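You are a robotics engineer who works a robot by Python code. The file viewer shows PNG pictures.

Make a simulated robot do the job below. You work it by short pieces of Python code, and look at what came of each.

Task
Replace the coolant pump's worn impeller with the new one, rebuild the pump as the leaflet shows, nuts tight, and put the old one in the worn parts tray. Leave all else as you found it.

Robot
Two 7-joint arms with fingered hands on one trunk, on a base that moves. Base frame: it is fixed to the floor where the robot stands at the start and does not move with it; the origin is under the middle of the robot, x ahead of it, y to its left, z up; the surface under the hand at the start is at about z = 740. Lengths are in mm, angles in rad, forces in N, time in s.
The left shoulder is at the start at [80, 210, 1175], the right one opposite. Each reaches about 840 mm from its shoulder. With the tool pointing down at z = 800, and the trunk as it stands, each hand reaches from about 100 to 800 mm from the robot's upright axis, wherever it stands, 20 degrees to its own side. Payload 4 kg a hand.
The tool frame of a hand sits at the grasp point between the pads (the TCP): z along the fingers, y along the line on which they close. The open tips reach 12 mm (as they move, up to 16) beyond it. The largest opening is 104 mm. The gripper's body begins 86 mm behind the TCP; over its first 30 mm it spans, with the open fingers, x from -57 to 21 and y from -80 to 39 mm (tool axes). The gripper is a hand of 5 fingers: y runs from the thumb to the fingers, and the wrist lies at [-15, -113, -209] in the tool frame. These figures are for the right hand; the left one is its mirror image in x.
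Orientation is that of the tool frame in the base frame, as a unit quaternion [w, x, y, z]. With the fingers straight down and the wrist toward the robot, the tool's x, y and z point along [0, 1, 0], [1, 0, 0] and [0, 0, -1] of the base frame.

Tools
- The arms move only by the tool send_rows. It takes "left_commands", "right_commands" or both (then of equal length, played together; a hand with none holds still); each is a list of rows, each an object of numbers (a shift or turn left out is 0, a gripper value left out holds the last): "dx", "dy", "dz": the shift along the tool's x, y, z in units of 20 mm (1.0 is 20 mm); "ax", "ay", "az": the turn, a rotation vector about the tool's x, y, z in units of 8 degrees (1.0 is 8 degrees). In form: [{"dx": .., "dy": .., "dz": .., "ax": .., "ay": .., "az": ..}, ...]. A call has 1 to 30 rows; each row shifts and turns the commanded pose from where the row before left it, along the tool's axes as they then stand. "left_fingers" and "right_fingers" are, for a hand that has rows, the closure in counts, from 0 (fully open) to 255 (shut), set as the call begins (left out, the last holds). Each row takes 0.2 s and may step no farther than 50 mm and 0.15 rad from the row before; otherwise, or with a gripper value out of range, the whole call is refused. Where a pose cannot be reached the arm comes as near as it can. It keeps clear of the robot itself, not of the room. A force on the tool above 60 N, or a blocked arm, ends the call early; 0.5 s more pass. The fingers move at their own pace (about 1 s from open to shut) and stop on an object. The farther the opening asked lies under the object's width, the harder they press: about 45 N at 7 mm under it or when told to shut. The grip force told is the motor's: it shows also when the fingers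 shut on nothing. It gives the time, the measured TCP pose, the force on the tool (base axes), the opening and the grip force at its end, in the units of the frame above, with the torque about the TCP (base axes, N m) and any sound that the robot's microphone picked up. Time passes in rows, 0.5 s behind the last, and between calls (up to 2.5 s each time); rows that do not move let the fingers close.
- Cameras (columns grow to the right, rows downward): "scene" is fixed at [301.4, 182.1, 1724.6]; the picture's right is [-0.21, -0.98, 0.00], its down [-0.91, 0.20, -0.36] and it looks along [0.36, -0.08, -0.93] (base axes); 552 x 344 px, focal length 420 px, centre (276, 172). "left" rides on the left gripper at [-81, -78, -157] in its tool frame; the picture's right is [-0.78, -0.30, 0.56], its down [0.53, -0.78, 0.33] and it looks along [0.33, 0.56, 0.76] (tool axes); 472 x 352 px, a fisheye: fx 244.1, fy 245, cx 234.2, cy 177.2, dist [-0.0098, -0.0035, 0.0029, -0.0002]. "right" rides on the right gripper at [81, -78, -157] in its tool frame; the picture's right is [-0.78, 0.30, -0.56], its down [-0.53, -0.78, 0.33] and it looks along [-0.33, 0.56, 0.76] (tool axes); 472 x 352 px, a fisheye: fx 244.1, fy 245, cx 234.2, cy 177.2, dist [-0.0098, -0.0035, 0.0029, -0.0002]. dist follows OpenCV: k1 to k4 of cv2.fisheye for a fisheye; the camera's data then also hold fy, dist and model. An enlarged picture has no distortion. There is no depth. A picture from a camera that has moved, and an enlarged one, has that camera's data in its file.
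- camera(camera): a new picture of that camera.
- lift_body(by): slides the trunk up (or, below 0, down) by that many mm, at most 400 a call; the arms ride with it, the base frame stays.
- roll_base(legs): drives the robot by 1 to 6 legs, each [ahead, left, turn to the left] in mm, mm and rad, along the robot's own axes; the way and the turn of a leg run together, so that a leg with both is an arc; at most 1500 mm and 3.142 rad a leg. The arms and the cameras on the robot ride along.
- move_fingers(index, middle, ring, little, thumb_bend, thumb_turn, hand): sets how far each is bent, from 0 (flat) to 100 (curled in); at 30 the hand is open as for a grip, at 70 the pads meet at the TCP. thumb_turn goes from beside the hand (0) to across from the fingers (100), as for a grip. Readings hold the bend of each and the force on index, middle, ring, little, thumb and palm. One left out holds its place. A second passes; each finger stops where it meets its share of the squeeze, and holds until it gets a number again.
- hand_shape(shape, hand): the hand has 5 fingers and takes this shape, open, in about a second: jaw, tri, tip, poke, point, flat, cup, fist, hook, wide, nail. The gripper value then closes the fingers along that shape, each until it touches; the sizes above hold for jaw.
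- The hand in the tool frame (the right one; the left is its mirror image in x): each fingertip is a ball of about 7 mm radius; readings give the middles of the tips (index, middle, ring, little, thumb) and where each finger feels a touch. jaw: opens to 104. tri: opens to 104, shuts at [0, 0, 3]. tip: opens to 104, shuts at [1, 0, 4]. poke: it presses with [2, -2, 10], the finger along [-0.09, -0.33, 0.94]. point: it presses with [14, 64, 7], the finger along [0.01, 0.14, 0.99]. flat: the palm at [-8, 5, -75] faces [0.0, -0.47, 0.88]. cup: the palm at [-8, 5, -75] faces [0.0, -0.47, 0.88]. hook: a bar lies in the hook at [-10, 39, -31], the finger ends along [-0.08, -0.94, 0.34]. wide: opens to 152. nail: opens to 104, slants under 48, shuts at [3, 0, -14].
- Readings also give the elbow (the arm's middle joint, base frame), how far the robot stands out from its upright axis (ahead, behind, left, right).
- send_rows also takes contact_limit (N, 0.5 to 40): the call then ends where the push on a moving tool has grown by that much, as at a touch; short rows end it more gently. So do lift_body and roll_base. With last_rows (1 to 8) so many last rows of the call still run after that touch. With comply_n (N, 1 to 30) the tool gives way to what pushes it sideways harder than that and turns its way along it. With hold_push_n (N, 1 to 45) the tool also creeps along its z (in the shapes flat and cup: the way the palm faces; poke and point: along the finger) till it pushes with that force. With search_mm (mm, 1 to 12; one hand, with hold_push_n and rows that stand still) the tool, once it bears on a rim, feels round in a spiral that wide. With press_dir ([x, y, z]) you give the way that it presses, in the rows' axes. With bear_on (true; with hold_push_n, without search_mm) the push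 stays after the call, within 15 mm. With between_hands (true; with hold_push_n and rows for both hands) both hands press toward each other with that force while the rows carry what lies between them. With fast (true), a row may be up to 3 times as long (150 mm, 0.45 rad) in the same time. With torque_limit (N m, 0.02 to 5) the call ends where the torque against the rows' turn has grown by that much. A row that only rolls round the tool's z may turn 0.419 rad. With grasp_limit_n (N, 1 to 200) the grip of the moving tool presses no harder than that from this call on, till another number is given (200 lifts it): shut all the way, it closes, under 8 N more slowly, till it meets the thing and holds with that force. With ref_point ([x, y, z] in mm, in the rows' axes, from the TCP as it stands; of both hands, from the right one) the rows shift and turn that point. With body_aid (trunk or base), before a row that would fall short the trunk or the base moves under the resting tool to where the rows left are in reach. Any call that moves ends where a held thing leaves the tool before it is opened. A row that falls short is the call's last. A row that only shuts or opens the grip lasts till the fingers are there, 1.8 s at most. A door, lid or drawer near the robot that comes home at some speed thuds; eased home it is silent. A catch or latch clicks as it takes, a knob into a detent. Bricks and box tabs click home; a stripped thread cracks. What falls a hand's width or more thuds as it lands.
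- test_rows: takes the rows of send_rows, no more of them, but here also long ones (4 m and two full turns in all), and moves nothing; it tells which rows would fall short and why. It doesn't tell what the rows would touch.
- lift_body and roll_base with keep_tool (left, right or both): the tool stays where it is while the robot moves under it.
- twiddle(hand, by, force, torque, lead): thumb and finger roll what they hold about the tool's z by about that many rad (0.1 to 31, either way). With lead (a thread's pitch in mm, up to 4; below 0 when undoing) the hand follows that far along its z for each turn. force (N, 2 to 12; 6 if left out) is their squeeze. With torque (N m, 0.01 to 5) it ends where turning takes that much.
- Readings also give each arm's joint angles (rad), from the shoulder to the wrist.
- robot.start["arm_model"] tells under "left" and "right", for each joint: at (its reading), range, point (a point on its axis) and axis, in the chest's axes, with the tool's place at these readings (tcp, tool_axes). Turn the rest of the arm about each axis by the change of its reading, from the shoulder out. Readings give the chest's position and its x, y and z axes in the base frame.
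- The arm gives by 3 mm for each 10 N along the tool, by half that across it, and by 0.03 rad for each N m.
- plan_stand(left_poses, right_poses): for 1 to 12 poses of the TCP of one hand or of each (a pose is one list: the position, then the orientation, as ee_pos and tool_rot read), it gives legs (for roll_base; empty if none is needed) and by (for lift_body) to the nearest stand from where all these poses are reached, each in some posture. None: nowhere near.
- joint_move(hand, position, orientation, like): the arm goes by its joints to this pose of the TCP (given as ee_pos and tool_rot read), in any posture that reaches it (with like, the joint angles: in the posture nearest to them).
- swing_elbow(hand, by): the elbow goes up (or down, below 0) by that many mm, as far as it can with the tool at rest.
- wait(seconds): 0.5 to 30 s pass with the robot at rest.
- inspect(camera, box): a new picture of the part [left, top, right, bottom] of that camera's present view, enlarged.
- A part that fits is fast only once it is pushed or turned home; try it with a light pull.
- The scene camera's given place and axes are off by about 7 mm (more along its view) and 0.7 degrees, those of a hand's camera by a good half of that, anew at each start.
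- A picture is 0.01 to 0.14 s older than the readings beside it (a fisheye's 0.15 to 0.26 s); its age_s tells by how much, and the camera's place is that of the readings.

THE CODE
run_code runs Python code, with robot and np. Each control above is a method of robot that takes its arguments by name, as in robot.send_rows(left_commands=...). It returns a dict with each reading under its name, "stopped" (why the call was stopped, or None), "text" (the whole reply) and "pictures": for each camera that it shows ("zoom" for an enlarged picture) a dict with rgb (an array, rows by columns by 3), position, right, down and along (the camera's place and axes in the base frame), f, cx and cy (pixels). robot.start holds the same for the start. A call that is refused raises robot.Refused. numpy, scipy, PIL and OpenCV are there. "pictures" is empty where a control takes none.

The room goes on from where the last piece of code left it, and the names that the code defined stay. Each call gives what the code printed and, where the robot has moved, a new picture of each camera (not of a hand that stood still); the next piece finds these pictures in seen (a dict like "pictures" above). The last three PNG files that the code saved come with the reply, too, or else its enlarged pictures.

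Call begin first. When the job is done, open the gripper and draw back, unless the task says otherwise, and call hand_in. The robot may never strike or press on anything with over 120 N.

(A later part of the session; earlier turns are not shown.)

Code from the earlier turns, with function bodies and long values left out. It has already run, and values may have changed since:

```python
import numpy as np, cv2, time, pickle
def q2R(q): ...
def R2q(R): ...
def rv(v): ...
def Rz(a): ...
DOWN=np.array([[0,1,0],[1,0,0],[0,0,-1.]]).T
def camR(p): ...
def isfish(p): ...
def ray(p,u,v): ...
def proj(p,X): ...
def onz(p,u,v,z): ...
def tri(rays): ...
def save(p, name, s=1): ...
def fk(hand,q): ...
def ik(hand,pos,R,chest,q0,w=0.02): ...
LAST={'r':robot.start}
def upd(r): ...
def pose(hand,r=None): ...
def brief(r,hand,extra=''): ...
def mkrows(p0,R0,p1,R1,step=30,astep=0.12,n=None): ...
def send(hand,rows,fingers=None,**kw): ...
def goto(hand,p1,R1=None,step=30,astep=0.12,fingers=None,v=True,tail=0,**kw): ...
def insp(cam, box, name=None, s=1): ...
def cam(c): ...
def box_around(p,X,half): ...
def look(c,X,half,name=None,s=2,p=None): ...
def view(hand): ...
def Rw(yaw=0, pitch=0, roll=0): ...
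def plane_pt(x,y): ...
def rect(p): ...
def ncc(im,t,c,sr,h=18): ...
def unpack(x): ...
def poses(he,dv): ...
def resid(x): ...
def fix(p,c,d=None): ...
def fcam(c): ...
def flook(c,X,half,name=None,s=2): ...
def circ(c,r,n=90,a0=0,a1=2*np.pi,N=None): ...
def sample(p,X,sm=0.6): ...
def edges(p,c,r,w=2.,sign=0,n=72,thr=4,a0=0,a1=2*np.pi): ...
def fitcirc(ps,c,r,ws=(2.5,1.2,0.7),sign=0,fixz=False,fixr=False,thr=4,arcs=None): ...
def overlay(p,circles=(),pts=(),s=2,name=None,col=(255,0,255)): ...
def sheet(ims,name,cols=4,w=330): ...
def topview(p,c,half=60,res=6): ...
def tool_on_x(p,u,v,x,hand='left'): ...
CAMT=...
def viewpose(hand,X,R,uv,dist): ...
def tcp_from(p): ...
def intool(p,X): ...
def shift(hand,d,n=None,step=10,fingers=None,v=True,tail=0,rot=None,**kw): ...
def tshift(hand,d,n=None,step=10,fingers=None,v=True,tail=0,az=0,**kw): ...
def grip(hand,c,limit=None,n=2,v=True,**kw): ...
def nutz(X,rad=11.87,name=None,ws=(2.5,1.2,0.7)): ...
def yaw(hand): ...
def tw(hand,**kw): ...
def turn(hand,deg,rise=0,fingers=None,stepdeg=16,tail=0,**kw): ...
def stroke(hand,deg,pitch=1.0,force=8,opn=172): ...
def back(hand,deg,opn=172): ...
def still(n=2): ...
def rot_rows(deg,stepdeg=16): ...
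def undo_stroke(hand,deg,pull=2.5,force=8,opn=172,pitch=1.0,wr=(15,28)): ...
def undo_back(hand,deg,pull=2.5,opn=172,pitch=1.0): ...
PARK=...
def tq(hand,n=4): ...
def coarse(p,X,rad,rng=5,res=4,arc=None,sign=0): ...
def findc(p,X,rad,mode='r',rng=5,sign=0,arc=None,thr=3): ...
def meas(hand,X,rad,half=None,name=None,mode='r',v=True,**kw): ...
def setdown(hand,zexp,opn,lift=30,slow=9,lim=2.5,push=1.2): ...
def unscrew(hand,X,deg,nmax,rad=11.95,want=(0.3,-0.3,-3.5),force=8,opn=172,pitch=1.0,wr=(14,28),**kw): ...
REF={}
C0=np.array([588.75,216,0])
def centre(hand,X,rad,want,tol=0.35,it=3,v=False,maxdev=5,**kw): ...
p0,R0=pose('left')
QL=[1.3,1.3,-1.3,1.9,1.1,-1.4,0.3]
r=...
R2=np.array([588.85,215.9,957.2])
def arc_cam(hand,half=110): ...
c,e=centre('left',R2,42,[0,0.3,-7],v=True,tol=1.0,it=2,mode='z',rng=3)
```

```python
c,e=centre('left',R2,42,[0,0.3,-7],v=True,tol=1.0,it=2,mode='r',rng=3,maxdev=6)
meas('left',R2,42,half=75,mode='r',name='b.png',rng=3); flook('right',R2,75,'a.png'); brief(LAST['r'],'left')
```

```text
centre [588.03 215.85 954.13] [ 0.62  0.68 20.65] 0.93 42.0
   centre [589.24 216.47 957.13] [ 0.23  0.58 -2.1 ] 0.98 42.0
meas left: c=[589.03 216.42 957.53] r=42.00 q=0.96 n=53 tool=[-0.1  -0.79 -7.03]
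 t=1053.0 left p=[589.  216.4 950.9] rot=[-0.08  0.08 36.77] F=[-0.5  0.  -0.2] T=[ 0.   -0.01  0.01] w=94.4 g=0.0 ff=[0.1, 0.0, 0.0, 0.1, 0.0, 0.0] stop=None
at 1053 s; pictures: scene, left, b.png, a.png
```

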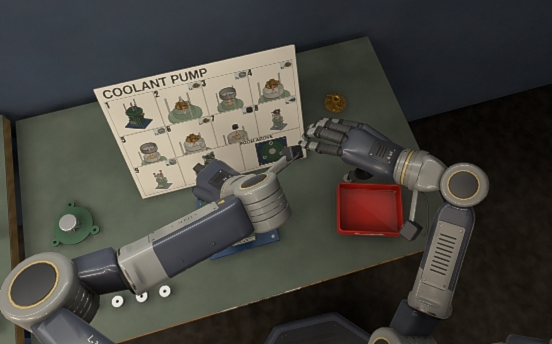

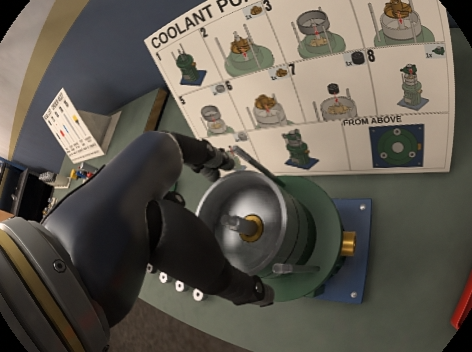

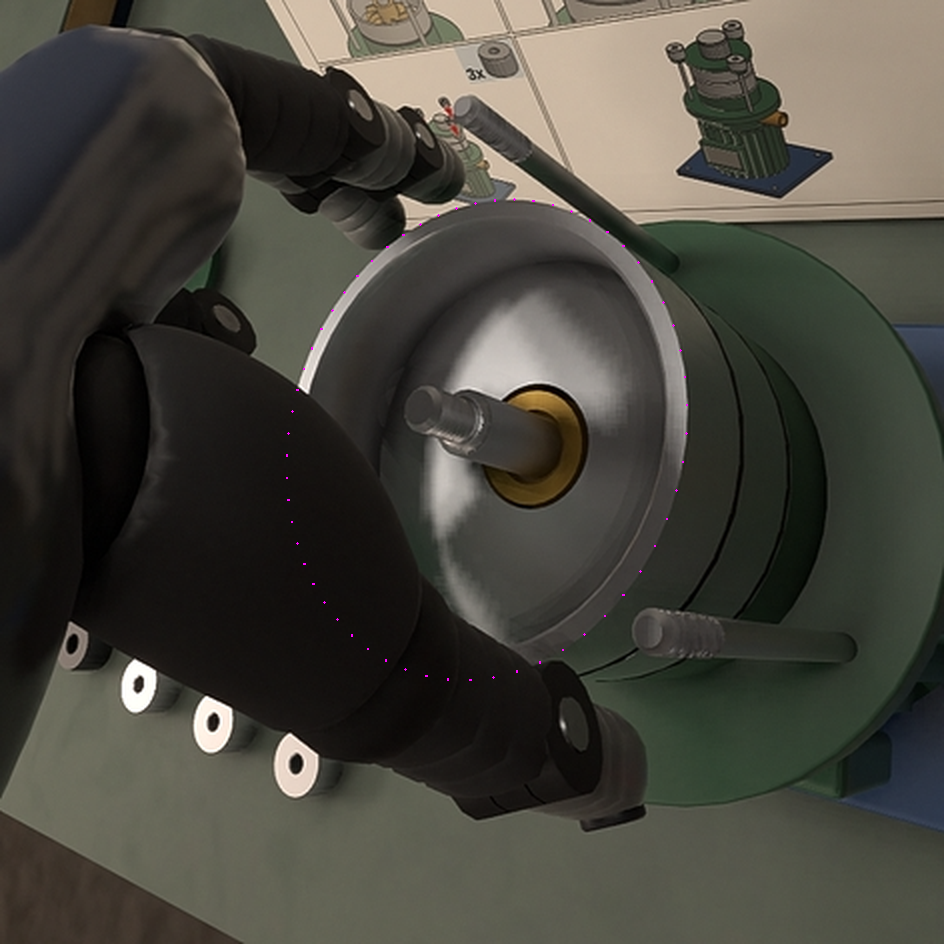

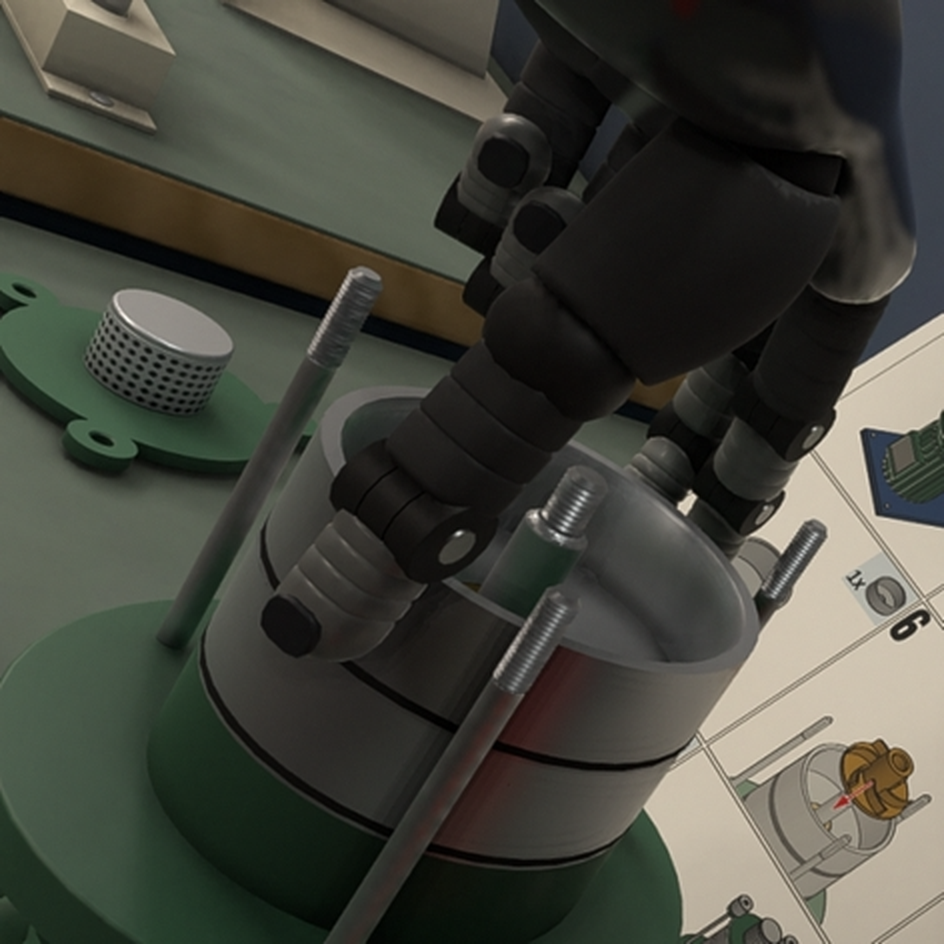

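```python
r=grip('left',255,limit=14,n=3); print(r['left_touch'])
meas('left',R2,42,half=75,mode='r',rng=3)
for i in range(2):
    r=tshift('left',[0,0,-6],step=1.5,tail=3,contact_limit=8); print(r['left_mean force'],r['left_touch'])
    if r['stopped']: break
meas('left',R2+[0,0,11],42,half=75,mode='r',name='b.png',rng=4); flook('right',R2,75,'a.png');
```

```text
grip t=1054.7 left p=[587.9 216.4 950.3] rot=[ 0.08  0.25 36.77] F=[-0.6 -0.3  0.5] T=[-0.04  0.08  0.  ] w=78.9 g=13.7 ff=[6.2, 6.6, 0.0, 0.0, 13.5, 0.0] stop=None 
   tips [[-7.9, 44.8, 4.2], [8.7, 45.7, 4.0], [24.4, -6.7, -59.3], [35.0, -8.3, -66.0], [0.5, -46.6, 2.3]]
[[-9.2, 40.6, 4.2], [7.9, 40.0, 3.6], None, None, [-0.2, -42.4, 2.2]]
meas left: c=[589.5  216.66 957.37] r=42.00 q=0.96 n=47 tool=[-0.74 -0.24 -7.46]
 t=1056.3 left p=[588.8 216.1 956.9] rot=[ 0.08  0.08 36.77] F=[ 0.   0.5 -3.5] T=[0.02 0.01 0.05] w=78.3 g=14.4 ff=[6.3, 6.7, 0.0, 0.0, 13.3, 0.1] stop=None 
[0.23, 0.11, -3.16] [[-7.4, 40.8, 3.9], [8.0, 40.8, 3.9], None, None, [0.4, -41.8, 2.1]]
 t=1057.9 left p=[588.  217.1 962.8] rot=[ 0.08  0.08 36.77] F=[-0.1 -0.1 -2.5] T=[0.01 0.   0.  ] w=78.3 g=13.5 ff=[6.3, 6.8, 0.0, 0.1, 13.3, 0.0] stop=None 
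[-0.19, -0.12, -3.18] [[-7.7, 40.6, 4.0], [7.9, 41.4, 3.7], None, None, [0.0, -42.0, 2.0]]
meas left: c=[588.5  214.91 969.3 ] r=42.00 q=0.96 n=51 tool=[-0.66 -0.4  -7.26]
at 1058 s; pictures: scene, left, b.png, a.png
```

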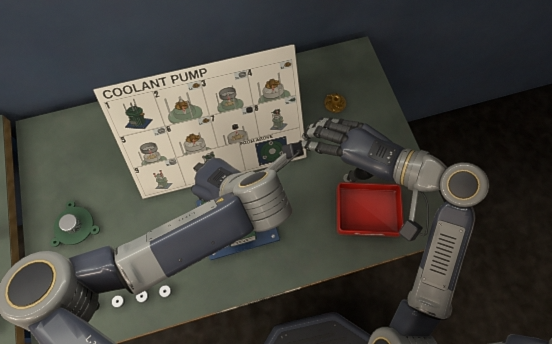

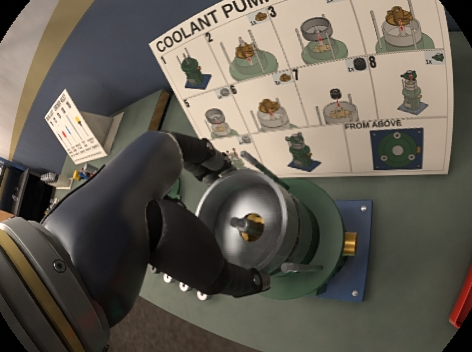

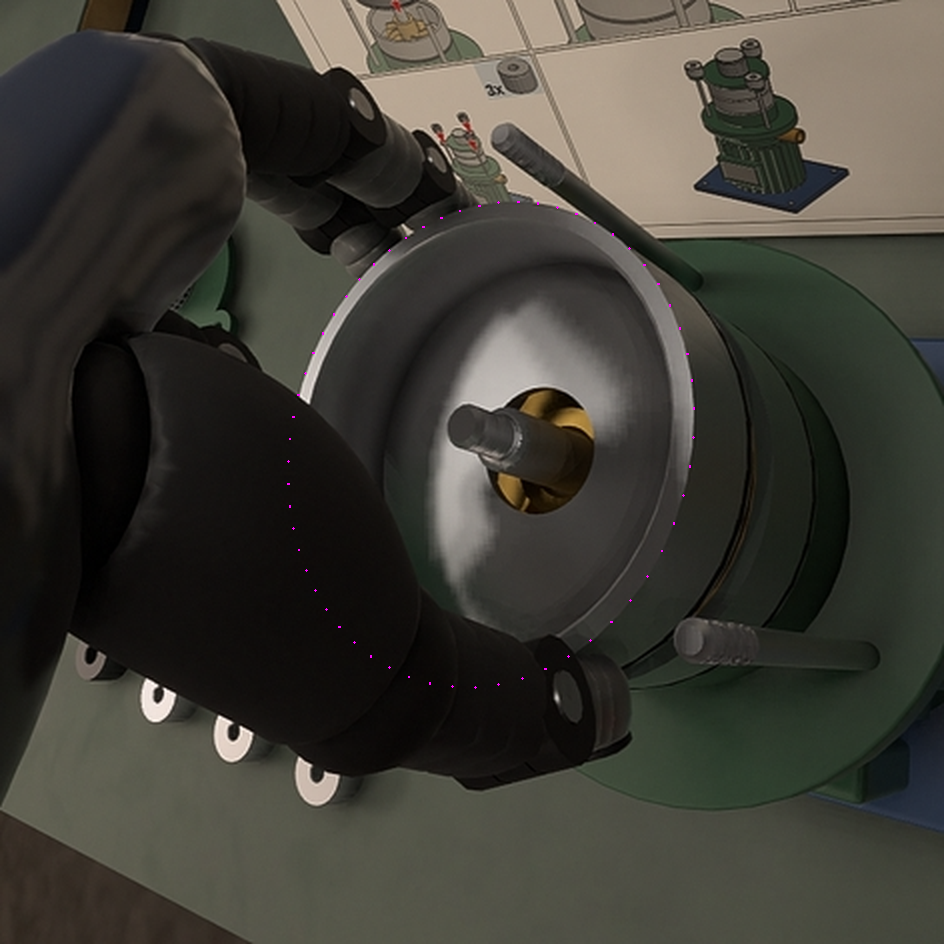

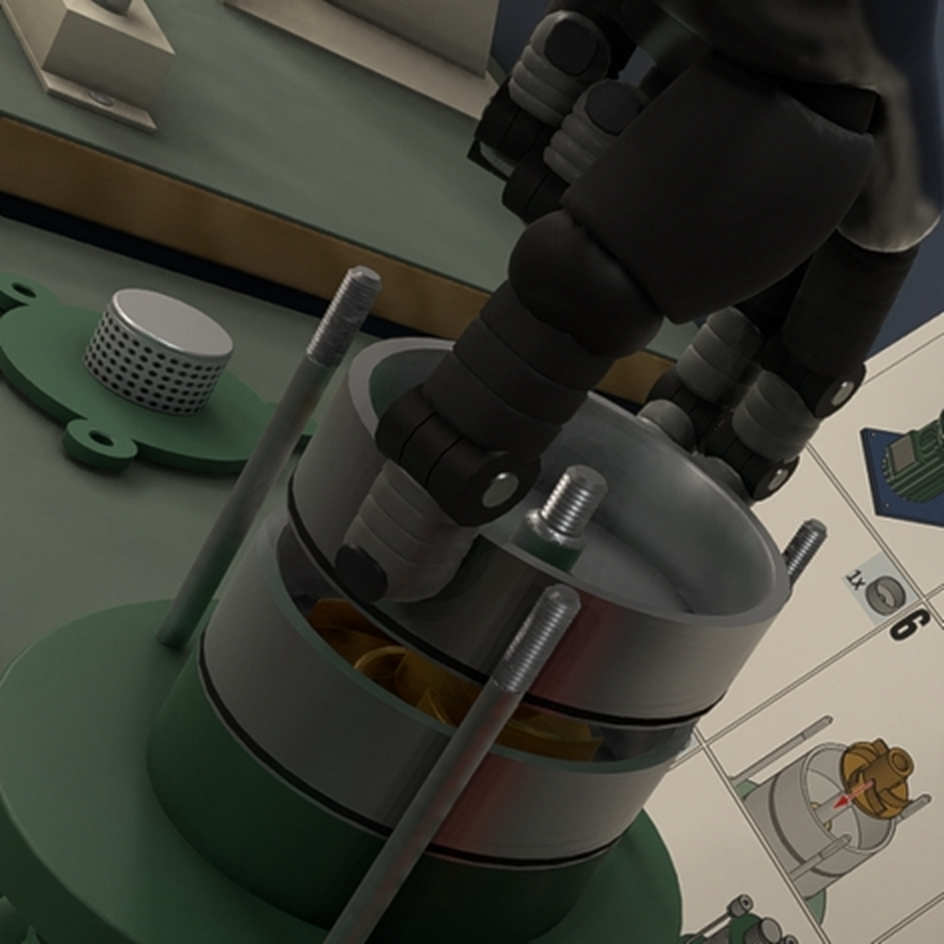

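```python
r=tshift('left',[0,0,-60],step=5,tail=1,contact_limit=6)
assert not r['stopped']
goto('left',[625,470,1025],DOWN,step=20,astep=0.08); r=goto('left',[625,470,795],DOWN,step=20); print(r['left_elbow'])
flook('scene',[589,216,930],50,'a.png')
setdown('left',760,5)
c,t,p=meas('left',[625,470,767],42,half=70,name='b.png',rng=6,mode='r'); PARK['R2']=c
```

```text
t=1060.7 left p=[ 589.1  216.6 1021.2] rot=[ 0.08  0.08 36.77] F=[ 0.6  0.1 -4. ] T=[ 0.02 -0.02 -0.01] w=79.0 g=14.2 ff=[6.7, 6.1, 0.0, 0.0, 13.0, 0.0] stop=None 
 t=1063.9 left p=[ 622.5  470.8 1025.1] rot=[-0.41 -0.08  0.16] F=[ 0.  -0.8 -3.5] T=[0.05 0.   0.  ] w=79.6 g=14.3 ff=[6.5, 6.2, 0.0, 0.0, 12.8, 0.1] stop=None 
 t=1067.5 left p=[628.2 469.2 796.5] rot=[ 0.   -0.16  0.16] F=[ 0.3  0.1 -3.9] T=[0.   0.03 0.02] w=79.2 g=13.7 ff=[6.5, 6.1, 0.0, 0.0, 12.6, 0.1] stop=None 
[236.9, 546.8, 1112.7]
 t=1070.6 left p=[626.  470.8 764.3] rot=[ 0.08 -0.24  0.16] F=[ 0.6  0.2 -3. ] T=[ 0.01 -0.02 -0.03] w=78.0 g=14.0 ff=[6.4, 6.6, 0.0, 0.0, 12.8, 0.0] stop=stopped in row 5 (left hand): the force on the tool changed by as much as was asked; the commanded pose now lies on the row's line, as far along as the tool got 
  set [0.54, -0.29, -0.27] [625.9 470.9 764.2]
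  set [0.52, -0.36, 1.98] [625.8 470.9 764. ]
 t=1076.3 left p=[626.1 470.2 790. ] rot=[-0.08  0.08  0.16] F=[0.2 0.7 0. ] T=[-0.04 -0.01 -0.01] w=98.4 g=0.1 ff=[0.0, 0.0, 0.1, 0.0, 0.1, 0.0] stop=None 
meas left: c=[625.88 471.03 770.28] r=42.00 q=0.92 n=61 tool=[-0.55 -1.24 20.16]
at 1076 s; pictures: scene, left, a.png, b.png
```

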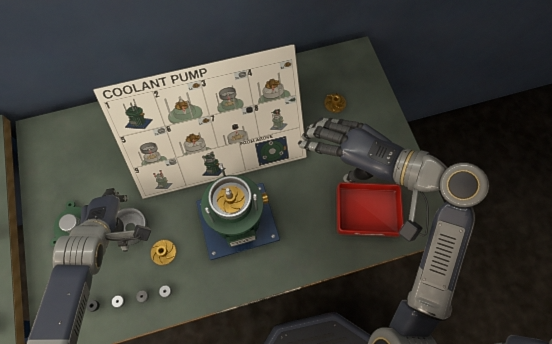

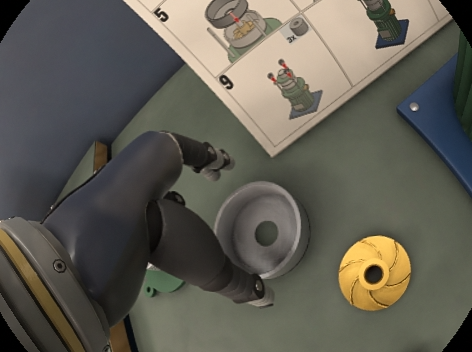

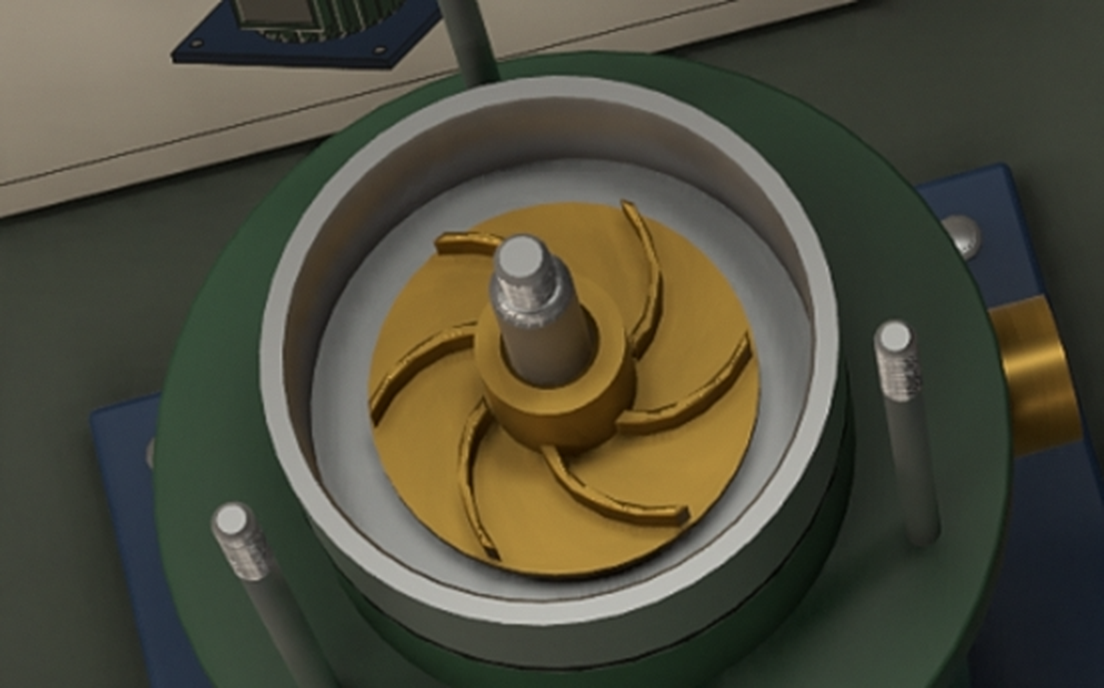

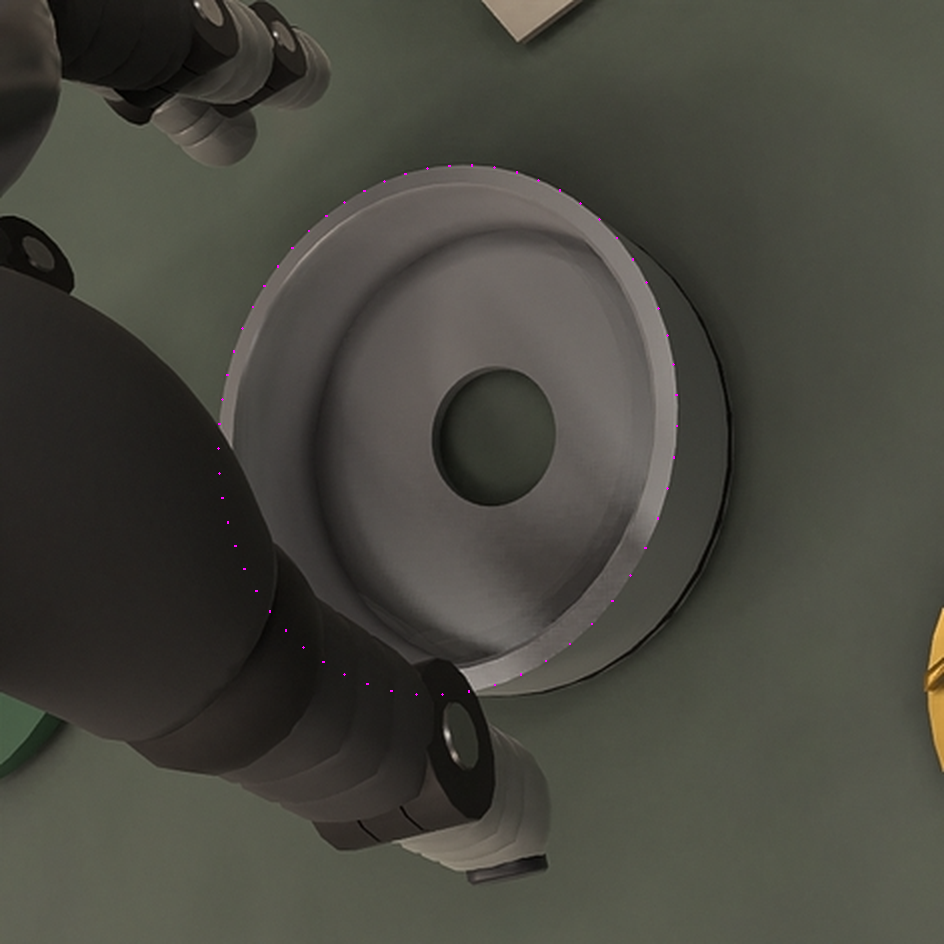

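```python
goto('left',[610,450,1020],DOWN,step=30,v=False,fingers=178)
PS=[flook('scene',[589,216,935],55),flook('right',[589,216,935],55)]
goto('left',[589,216,1005],Rw(35),step=25,tail=1); PS.append(flook('left',[589,216,935],55)); REF['imp2']=PS
hb=fitcirc(PS,C0+[0,0,936.2],11,ws=(2,1.2,0.7)); print('hub',hb)
ro=fitcirc(PS,C0+[0,0,933.2],42,ws=(2,1.2,0.7)); print('ring',ro)
H2=np.array([588.9,216.0,936.2]); R1=np.array([588.85,215.9,933.2])
want=np.array([0,1.2,-3.0])+[0,0,3]
centre('left',R1,42,want+[0,0,35],v=True,it=1,mode='r',rng=3,maxdev=6)
centre('left',R1,42,want+[0,0,14],v=True,it=1,mode='r',rng=3,maxdev=6)
centre('left',R1,42,want,v=True,tol=1.0,it=2,mode='r',rng=3,maxdev=6)
meas('left',H2,11,half=70,mode='r',name='b.png'); flook('right',H2+[0,0,20],65,'a.png'); brief(LAST['r'],'left')
```

```text
t=1081.2 left p=[ 587.3  216.7 1004.5] rot=[ 0.16  0.16 34.97] F=[ 0.6 -0.1  0.1] T=[ 0.02 -0.02  0.02] w=31.0 g=0.0 ff=[0.1, 0.0, 0.1, 0.1, 0.0, 0.0] stop=None 
hub (array([587.88, 215.65, 935.48]), 10.947621958932876, 0.6258503401360545, 147)
ring (array([588.86, 215.94, 931.54]), 41.99868654391746, 0.7543859649122807, 171)
   centre [589.08 215.48 932.24] [-2.86 -0.18 38.63] 0.97 42.0
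   centre [591.66 218.41 933.02] [ 2.3   2.52 17.75] 0.78 42.0
   centre [588.09 214.04 933.18] [-0.83 -4.46 14.21] 0.74 42.0
   centre [588.8 214.9 930.8] [0.61 0.23 3.18] 0.92 42.0
meas left: c=[588.35 215.11 932.49] r=11.00 q=0.98 n=63 tool=[ 0.96  1.3  -1.59]
 t=1085.7 left p=[587.7 213.9 932.4] rot=[ 0.16  0.16 34.97] F=[-0.7 -0.6  1.8] T=[ 0.07 -0.03 -0.01] w=31.0 g=0.0 ff=[0.1, 1.9, 0.0, 0.1, 0.0, 0.1] stop=None
at 1086 s; pictures: scene, left, b.png, a.png
```

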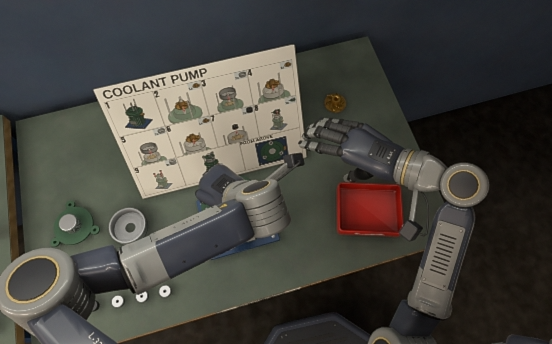

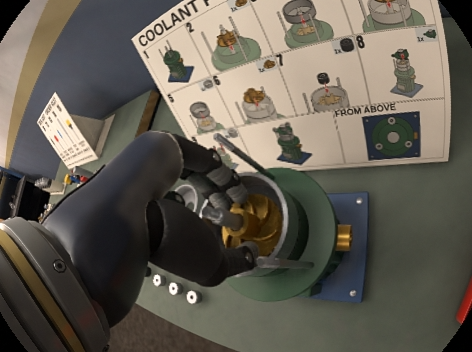

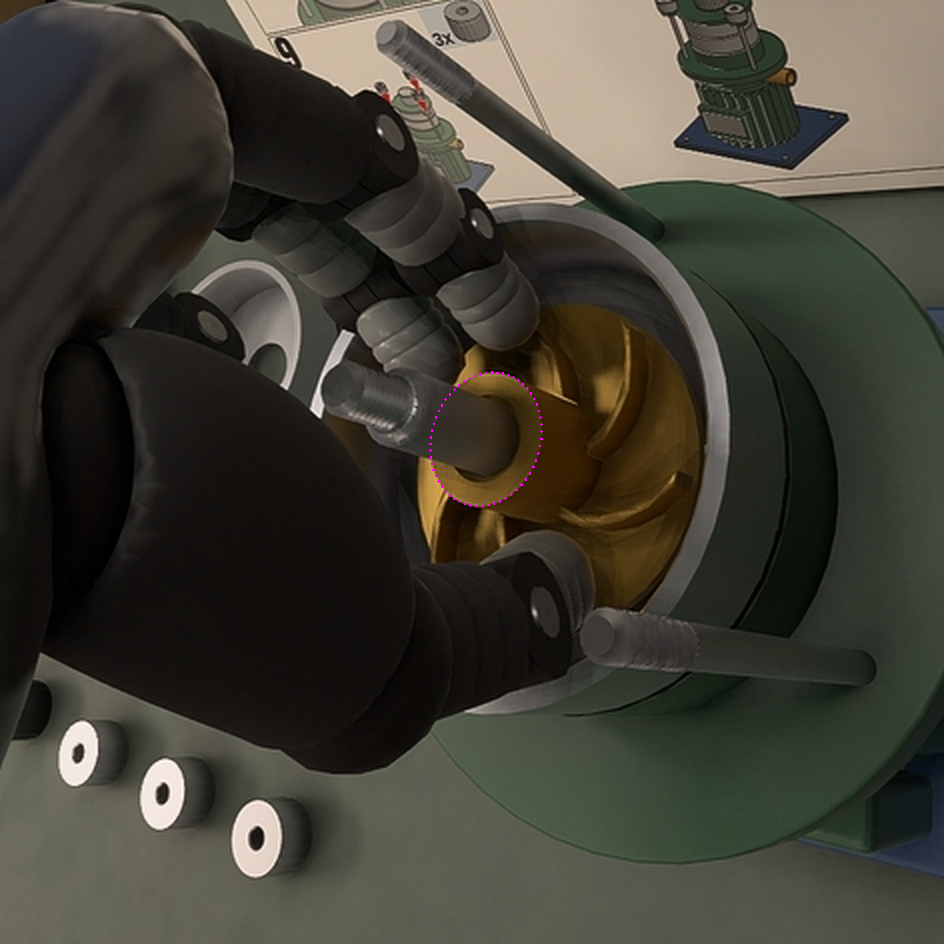

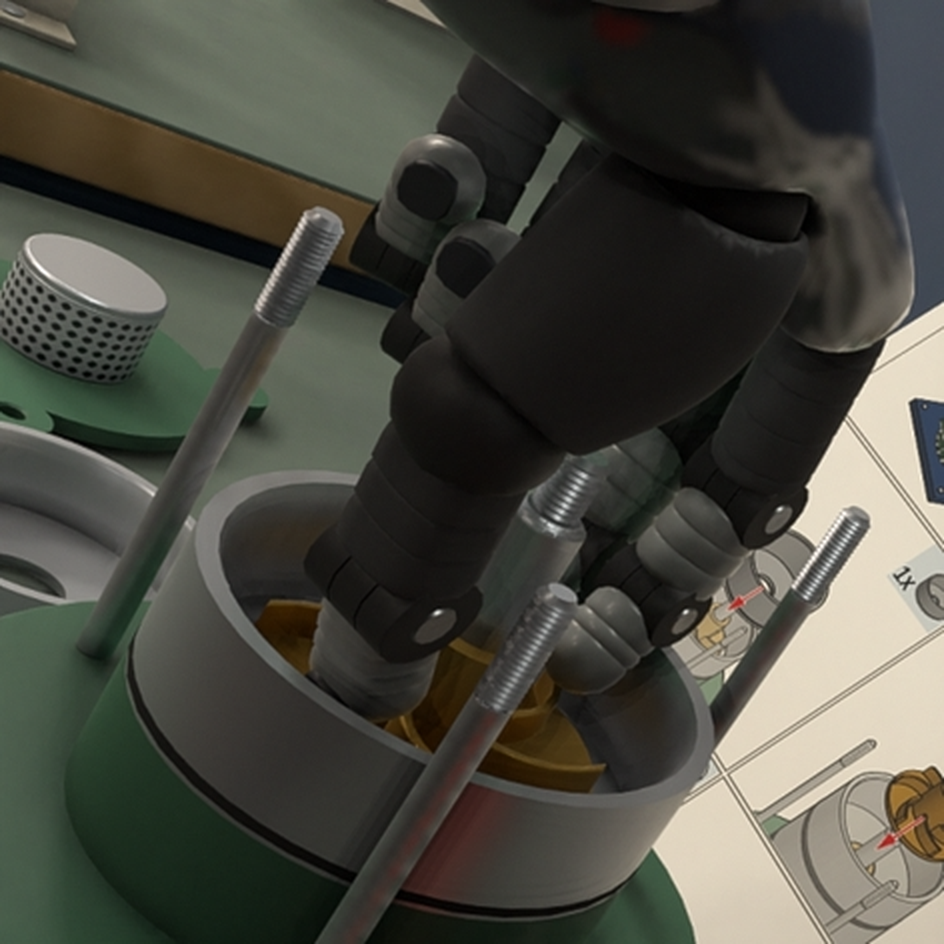

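```python
print(LAST['r']['left_touch'])
r=grip('left',255,limit=10); print(r['left_touch'])
for i in range(7):
    r=tshift('left',[0,0,-10],step=2,tail=3,contact_limit=6); print(r['left_mean force'])
    if r['stopped']: break
P,R=pose('left')
meas('left',P+[0,0,3],11,half=50,mode='r',name='b.png'); flook('right',P-[0,0,35],60,'a.png');
```

```text
[None, [9.3, 39.7, 0.8], None, None, None]
grip t=1087.6 left p=[589.3 216.2 930.1] rot=[ 0.16  0.16 34.97] F=[1.8 2.1 1.6] T=[ 0.03 -0.03 -0.02] w=13.0 g=10.4 ff=[8.5, 4.9, 0.0, 0.0, 8.2, 0.1] stop=None 
   tips [[-8.8, 13.3, 3.9], [7.4, 11.8, 4.2], [25.0, -7.2, -62.9], [36.3, -8.0, -66.8], [0.5, -15.5, 2.6]]
[[-6.5, 10.4, 6.8], [4.4, 7.3, 4.1], None, None, [-1.2, -9.3, 3.2]]
 t=1089.4 left p=[587.9 215.3 940.7] rot=[ 0.16  0.16 34.97] F=[ 1.   1.  -1.8] T=[ 0.02 -0.03  0.01] w=12.7 g=9.5 ff=[6.7, 4.9, 0.0, 0.0, 8.1, 0.1] stop=None 
[2.42, 0.68, -1.77]
 t=1091.2 left p=[588.5 215.1 950.8] rot=[ 0.16  0.16 34.97] F=[ 1.7  1.2 -0.2] T=[0.03 0.01 0.  ] w=13.4 g=9.9 ff=[6.4, 4.2, 0.0, 0.1, 7.6, 0.0] stop=None 
[1.88, 0.84, -1.9]
 t=1093.0 left p=[587.4 214.2 958.6] rot=[ 0.16  0.16 34.97] F=[ 0.2  0.  -1.1] T=[0.04 0.   0.04] w=13.5 g=10.2 ff=[6.2, 4.1, 0.0, 0.1, 8.3, 0.0] stop=None 
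[0.76, 0.22, -1.2]
 t=1095.6 left p=[588.9 214.9 969.8] rot=[ 0.16  0.16 34.97] F=[ 1.9 -0.2 -0.7] T=[-0.01 -0.02 -0.02] w=12.3 g=9.9 ff=[8.7, 5.9, 0.0, 0.1, 8.1, 0.0] stop=None 
[0.65, 0.38, -0.99]
 t=1097.4 left p=[586.5 214.3 980.1] rot=[ 0.16  0.16 34.97] F=[ 0.  -0.3 -0.3] T=[-0.04 -0.02 -0.03] w=12.4 g=9.6 ff=[8.4, 5.5, 0.0, 0.0, 8.7, 0.0] stop=None 
[0.67, 0.46, -0.88]
 t=1099.2 left p=[588.3 213.2 989. ] rot=[ 0.16  0.16 34.97] F=[-0.6  0.1 -0.4] T=[ 0.   -0.01 -0.01] w=12.4 g=10.1 ff=[8.0, 5.4, 0.0, 0.0, 8.7, 0.0] stop=None 
[0.0, 0.09, -0.83]
 t=1101.0 left p=[587.2 215.3 999. ] rot=[ 0.16  0.16 34.97] F=[ 0.5  0.3 -1.4] T=[0.02 0.   0.01] w=12.4 g=10.5 ff=[8.1, 5.4, 0.0, 0.0, 8.8, 0.0] stop=None 
[0.16, 0.0, -1.2]
meas left: c=[ 586.64  216.8  1002.24] r=11.00 q=0.92 n=61 tool=[ 0.96  0.48 -2.19]
at 1101 s; pictures: scene, left, b.png, a.png
```

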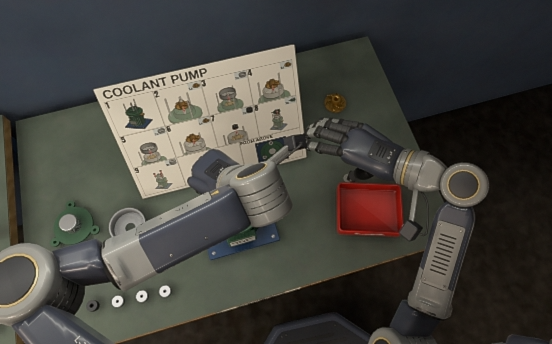

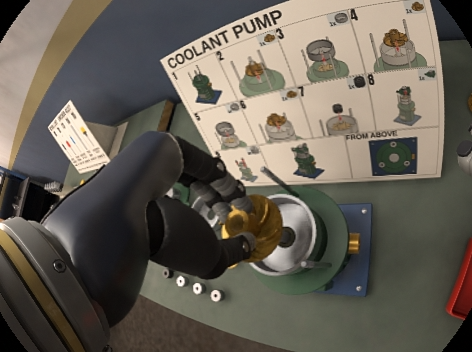

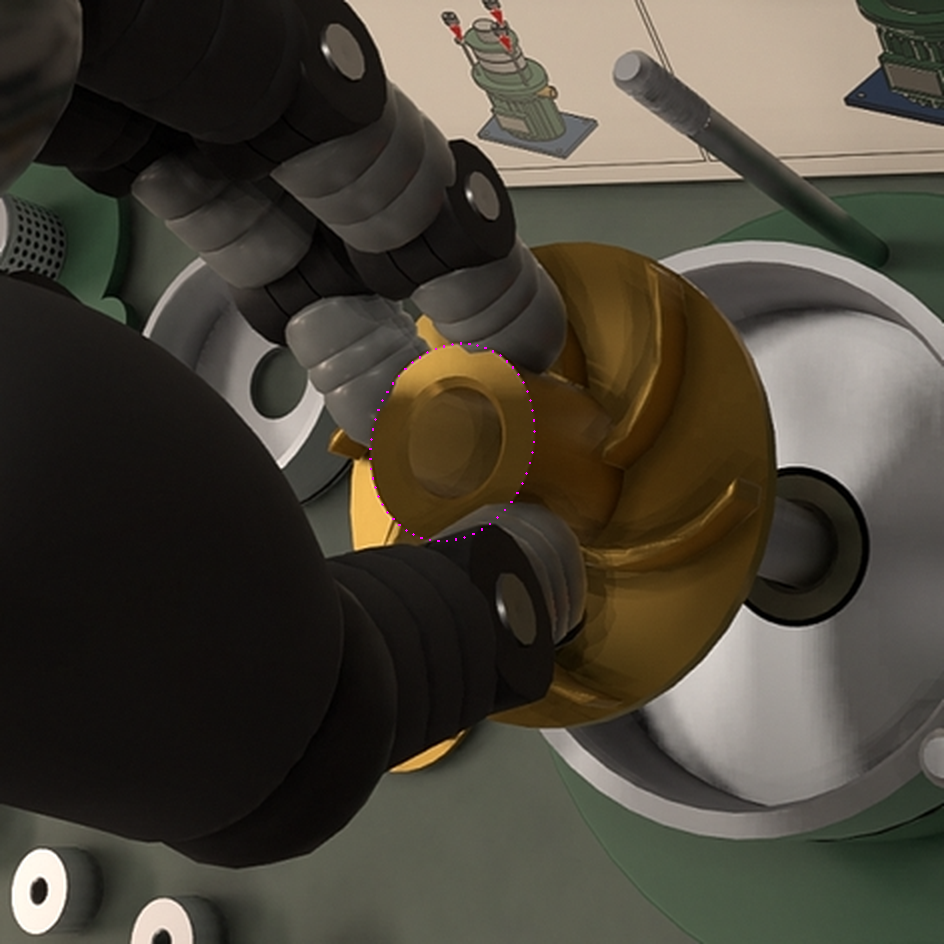

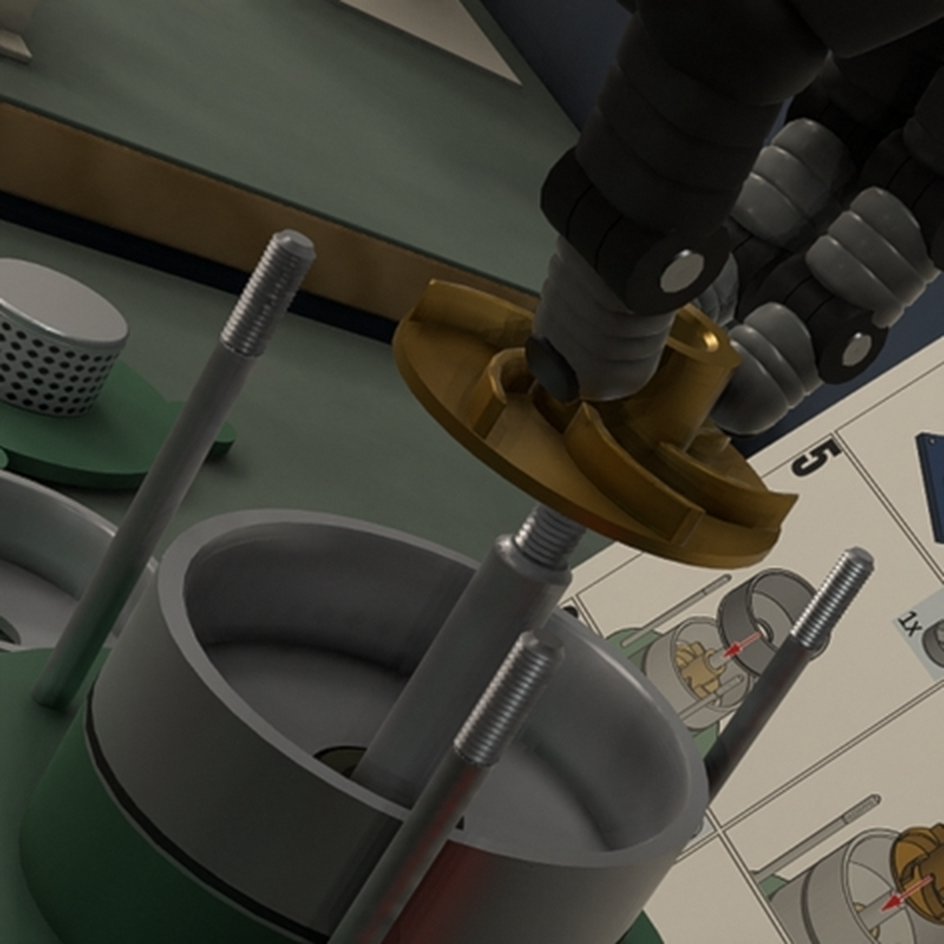

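```python
tshift('left',[0,0,-28],step=8)
r=goto('left',[535,540,1020],DOWN,step=20,astep=0.08)
r=goto('left',[535,540,795],DOWN,step=20); print(r['left_elbow'],r['left_joint angles'])
setdown('left',765,165)
c,t,p=meas('left',[535,540,768],11,half=42,name='c.png',rng=8,mode='z'); PARK['I2']=c
goto('left',[560,480,1020],DOWN,step=30,v=False,fingers=10)
goto('left',[589,216,1005],Rw(37),step=25,tail=1); print(LAST['r']['left_elbow'],LAST['r']['left_joint angles'])
R1=np.array([588.85,215.9,931.6])
centre('left',R1,42,[0,0.3,45],v=True,it=1,mode='r',rng=3,maxdev=6)
centre('left',R1,42,[0,0.3,14],v=True,it=1,mode='r',rng=3,maxdev=6)
c,e=centre('left',R1,42,[0,0.3,-7],v=True,tol=1.0,it=2,mode='r',rng=3,maxdev=6)
meas('left',R1,42,half=80,mode='r',name='b.png',rng=3); flook('right',R1+[0,0,20],75,'a.png'); brief(LAST['r'],'left')
```

```text
t=1102.4 left p=[ 586.8  214.7 1027.2] rot=[ 0.16  0.16 34.97] F=[-0.4 -0.1 -1.4] T=[ 0.01 -0.01 -0.01] w=12.4 g=9.7 ff=[8.0, 5.4, 0.1, 0.0, 8.8, 0.1] stop=None 
 t=1106.4 left p=[ 536.7  540.5 1019.7] rot=[-0.08 -0.08  0.08] F=[-0.2  0.4 -0.7] T=[ 0.    0.04 -0.02] w=12.4 g=10.4 ff=[7.7, 5.3, 0.0, 0.0, 8.7, 0.1] stop=None 
 t=1109.8 left p=[534.2 541.5 797.8] rot=[0.24 0.08 0.  ] F=[-1.1 -0.7 -2.2] T=[-0.03  0.03 -0.01] w=11.9 g=10.6 ff=[8.1, 4.8, 0.1, 0.0, 8.8, 0.0] stop=None 
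[137.8, 545.4, 1113.4] [1.676, 1.093, -1.923, 1.41, 1.213, -0.541, -0.154]
 t=1113.2 left p=[533.7 540.6 765.2] rot=[0.24 0.08 0.  ] F=[-0.4  0.  -0.2] T=[-0.04 -0.01  0.02] w=13.8 g=10.0 ff=[7.8, 5.3, 0.1, 0.0, 8.9, 0.1] stop=stopped in row 8 (left hand): the force on the tool changed by as much as was asked; the commanded pose now lies on the row's line, as far along as the tool got 
  set [-0.35, -0.46, 1.59] [533.4 540.6 764.9]
 t=1116.7 left p=[533.1 540.6 794. ] rot=[0.24 0.08 0.  ] F=[-0.6  0.1 -0.9] T=[-0.01 -0.01 -0.02] w=34.6 g=0.0 ff=[0.1, 0.1, 0.1, 0.0, 0.0, 0.0] stop=None 
meas left: c=[532.3  542.01 768.  ] r=11.03 q=0.97 n=69 tool=[ 1.55 -0.97 25.89]
 t=1122.0 left p=[ 587.3  214.7 1003. ] rot=[ 0.17 -0.17 37.13] F=[-0.1 -0.1 -0.3] T=[-0.06 -0.02 -0.02] w=96.4 g=0.2 ff=[0.0, 0.0, 0.0, 0.0, 0.1, 0.0] stop=None 
[427.4, 452.1, 1205.9] [0.548, 1.442, -1.597, 1.861, 0.824, -1.817, 1.88]
   centre [587.79 216.66 930.93] [-0.56  1.44 27.3 ] 1.0 42.0
   centre [588.76 215.56 933.35] [ 0.38 -0.95 30.6 ] 0.97 42.0
   centre [585.95 216.15 931.55] [ 0.94 -0.52 23.36] 0.95 42.0
   centre [588.45 216.09 930.2 ] [-1.12  0.86  1.36] 0.94 42.0
meas left: c=[589.26 216.21 932.47] r=42.00 q=0.92 n=49 tool=[-0.43  1.37 -9.31]
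 t=1127.6 left p=[587.4 215.7 922.3] rot=[ 0.16 -0.16 37.02] F=[0.2 0.1 1.3] T=[ 0.01  0.   -0.01] w=96.4 g=0.0 ff=[0.1, 0.0, 0.0, 0.1, 0.0, 0.0] stop=None
at 1128 s; pictures: scene, left, c.png, b.png, a.png
```

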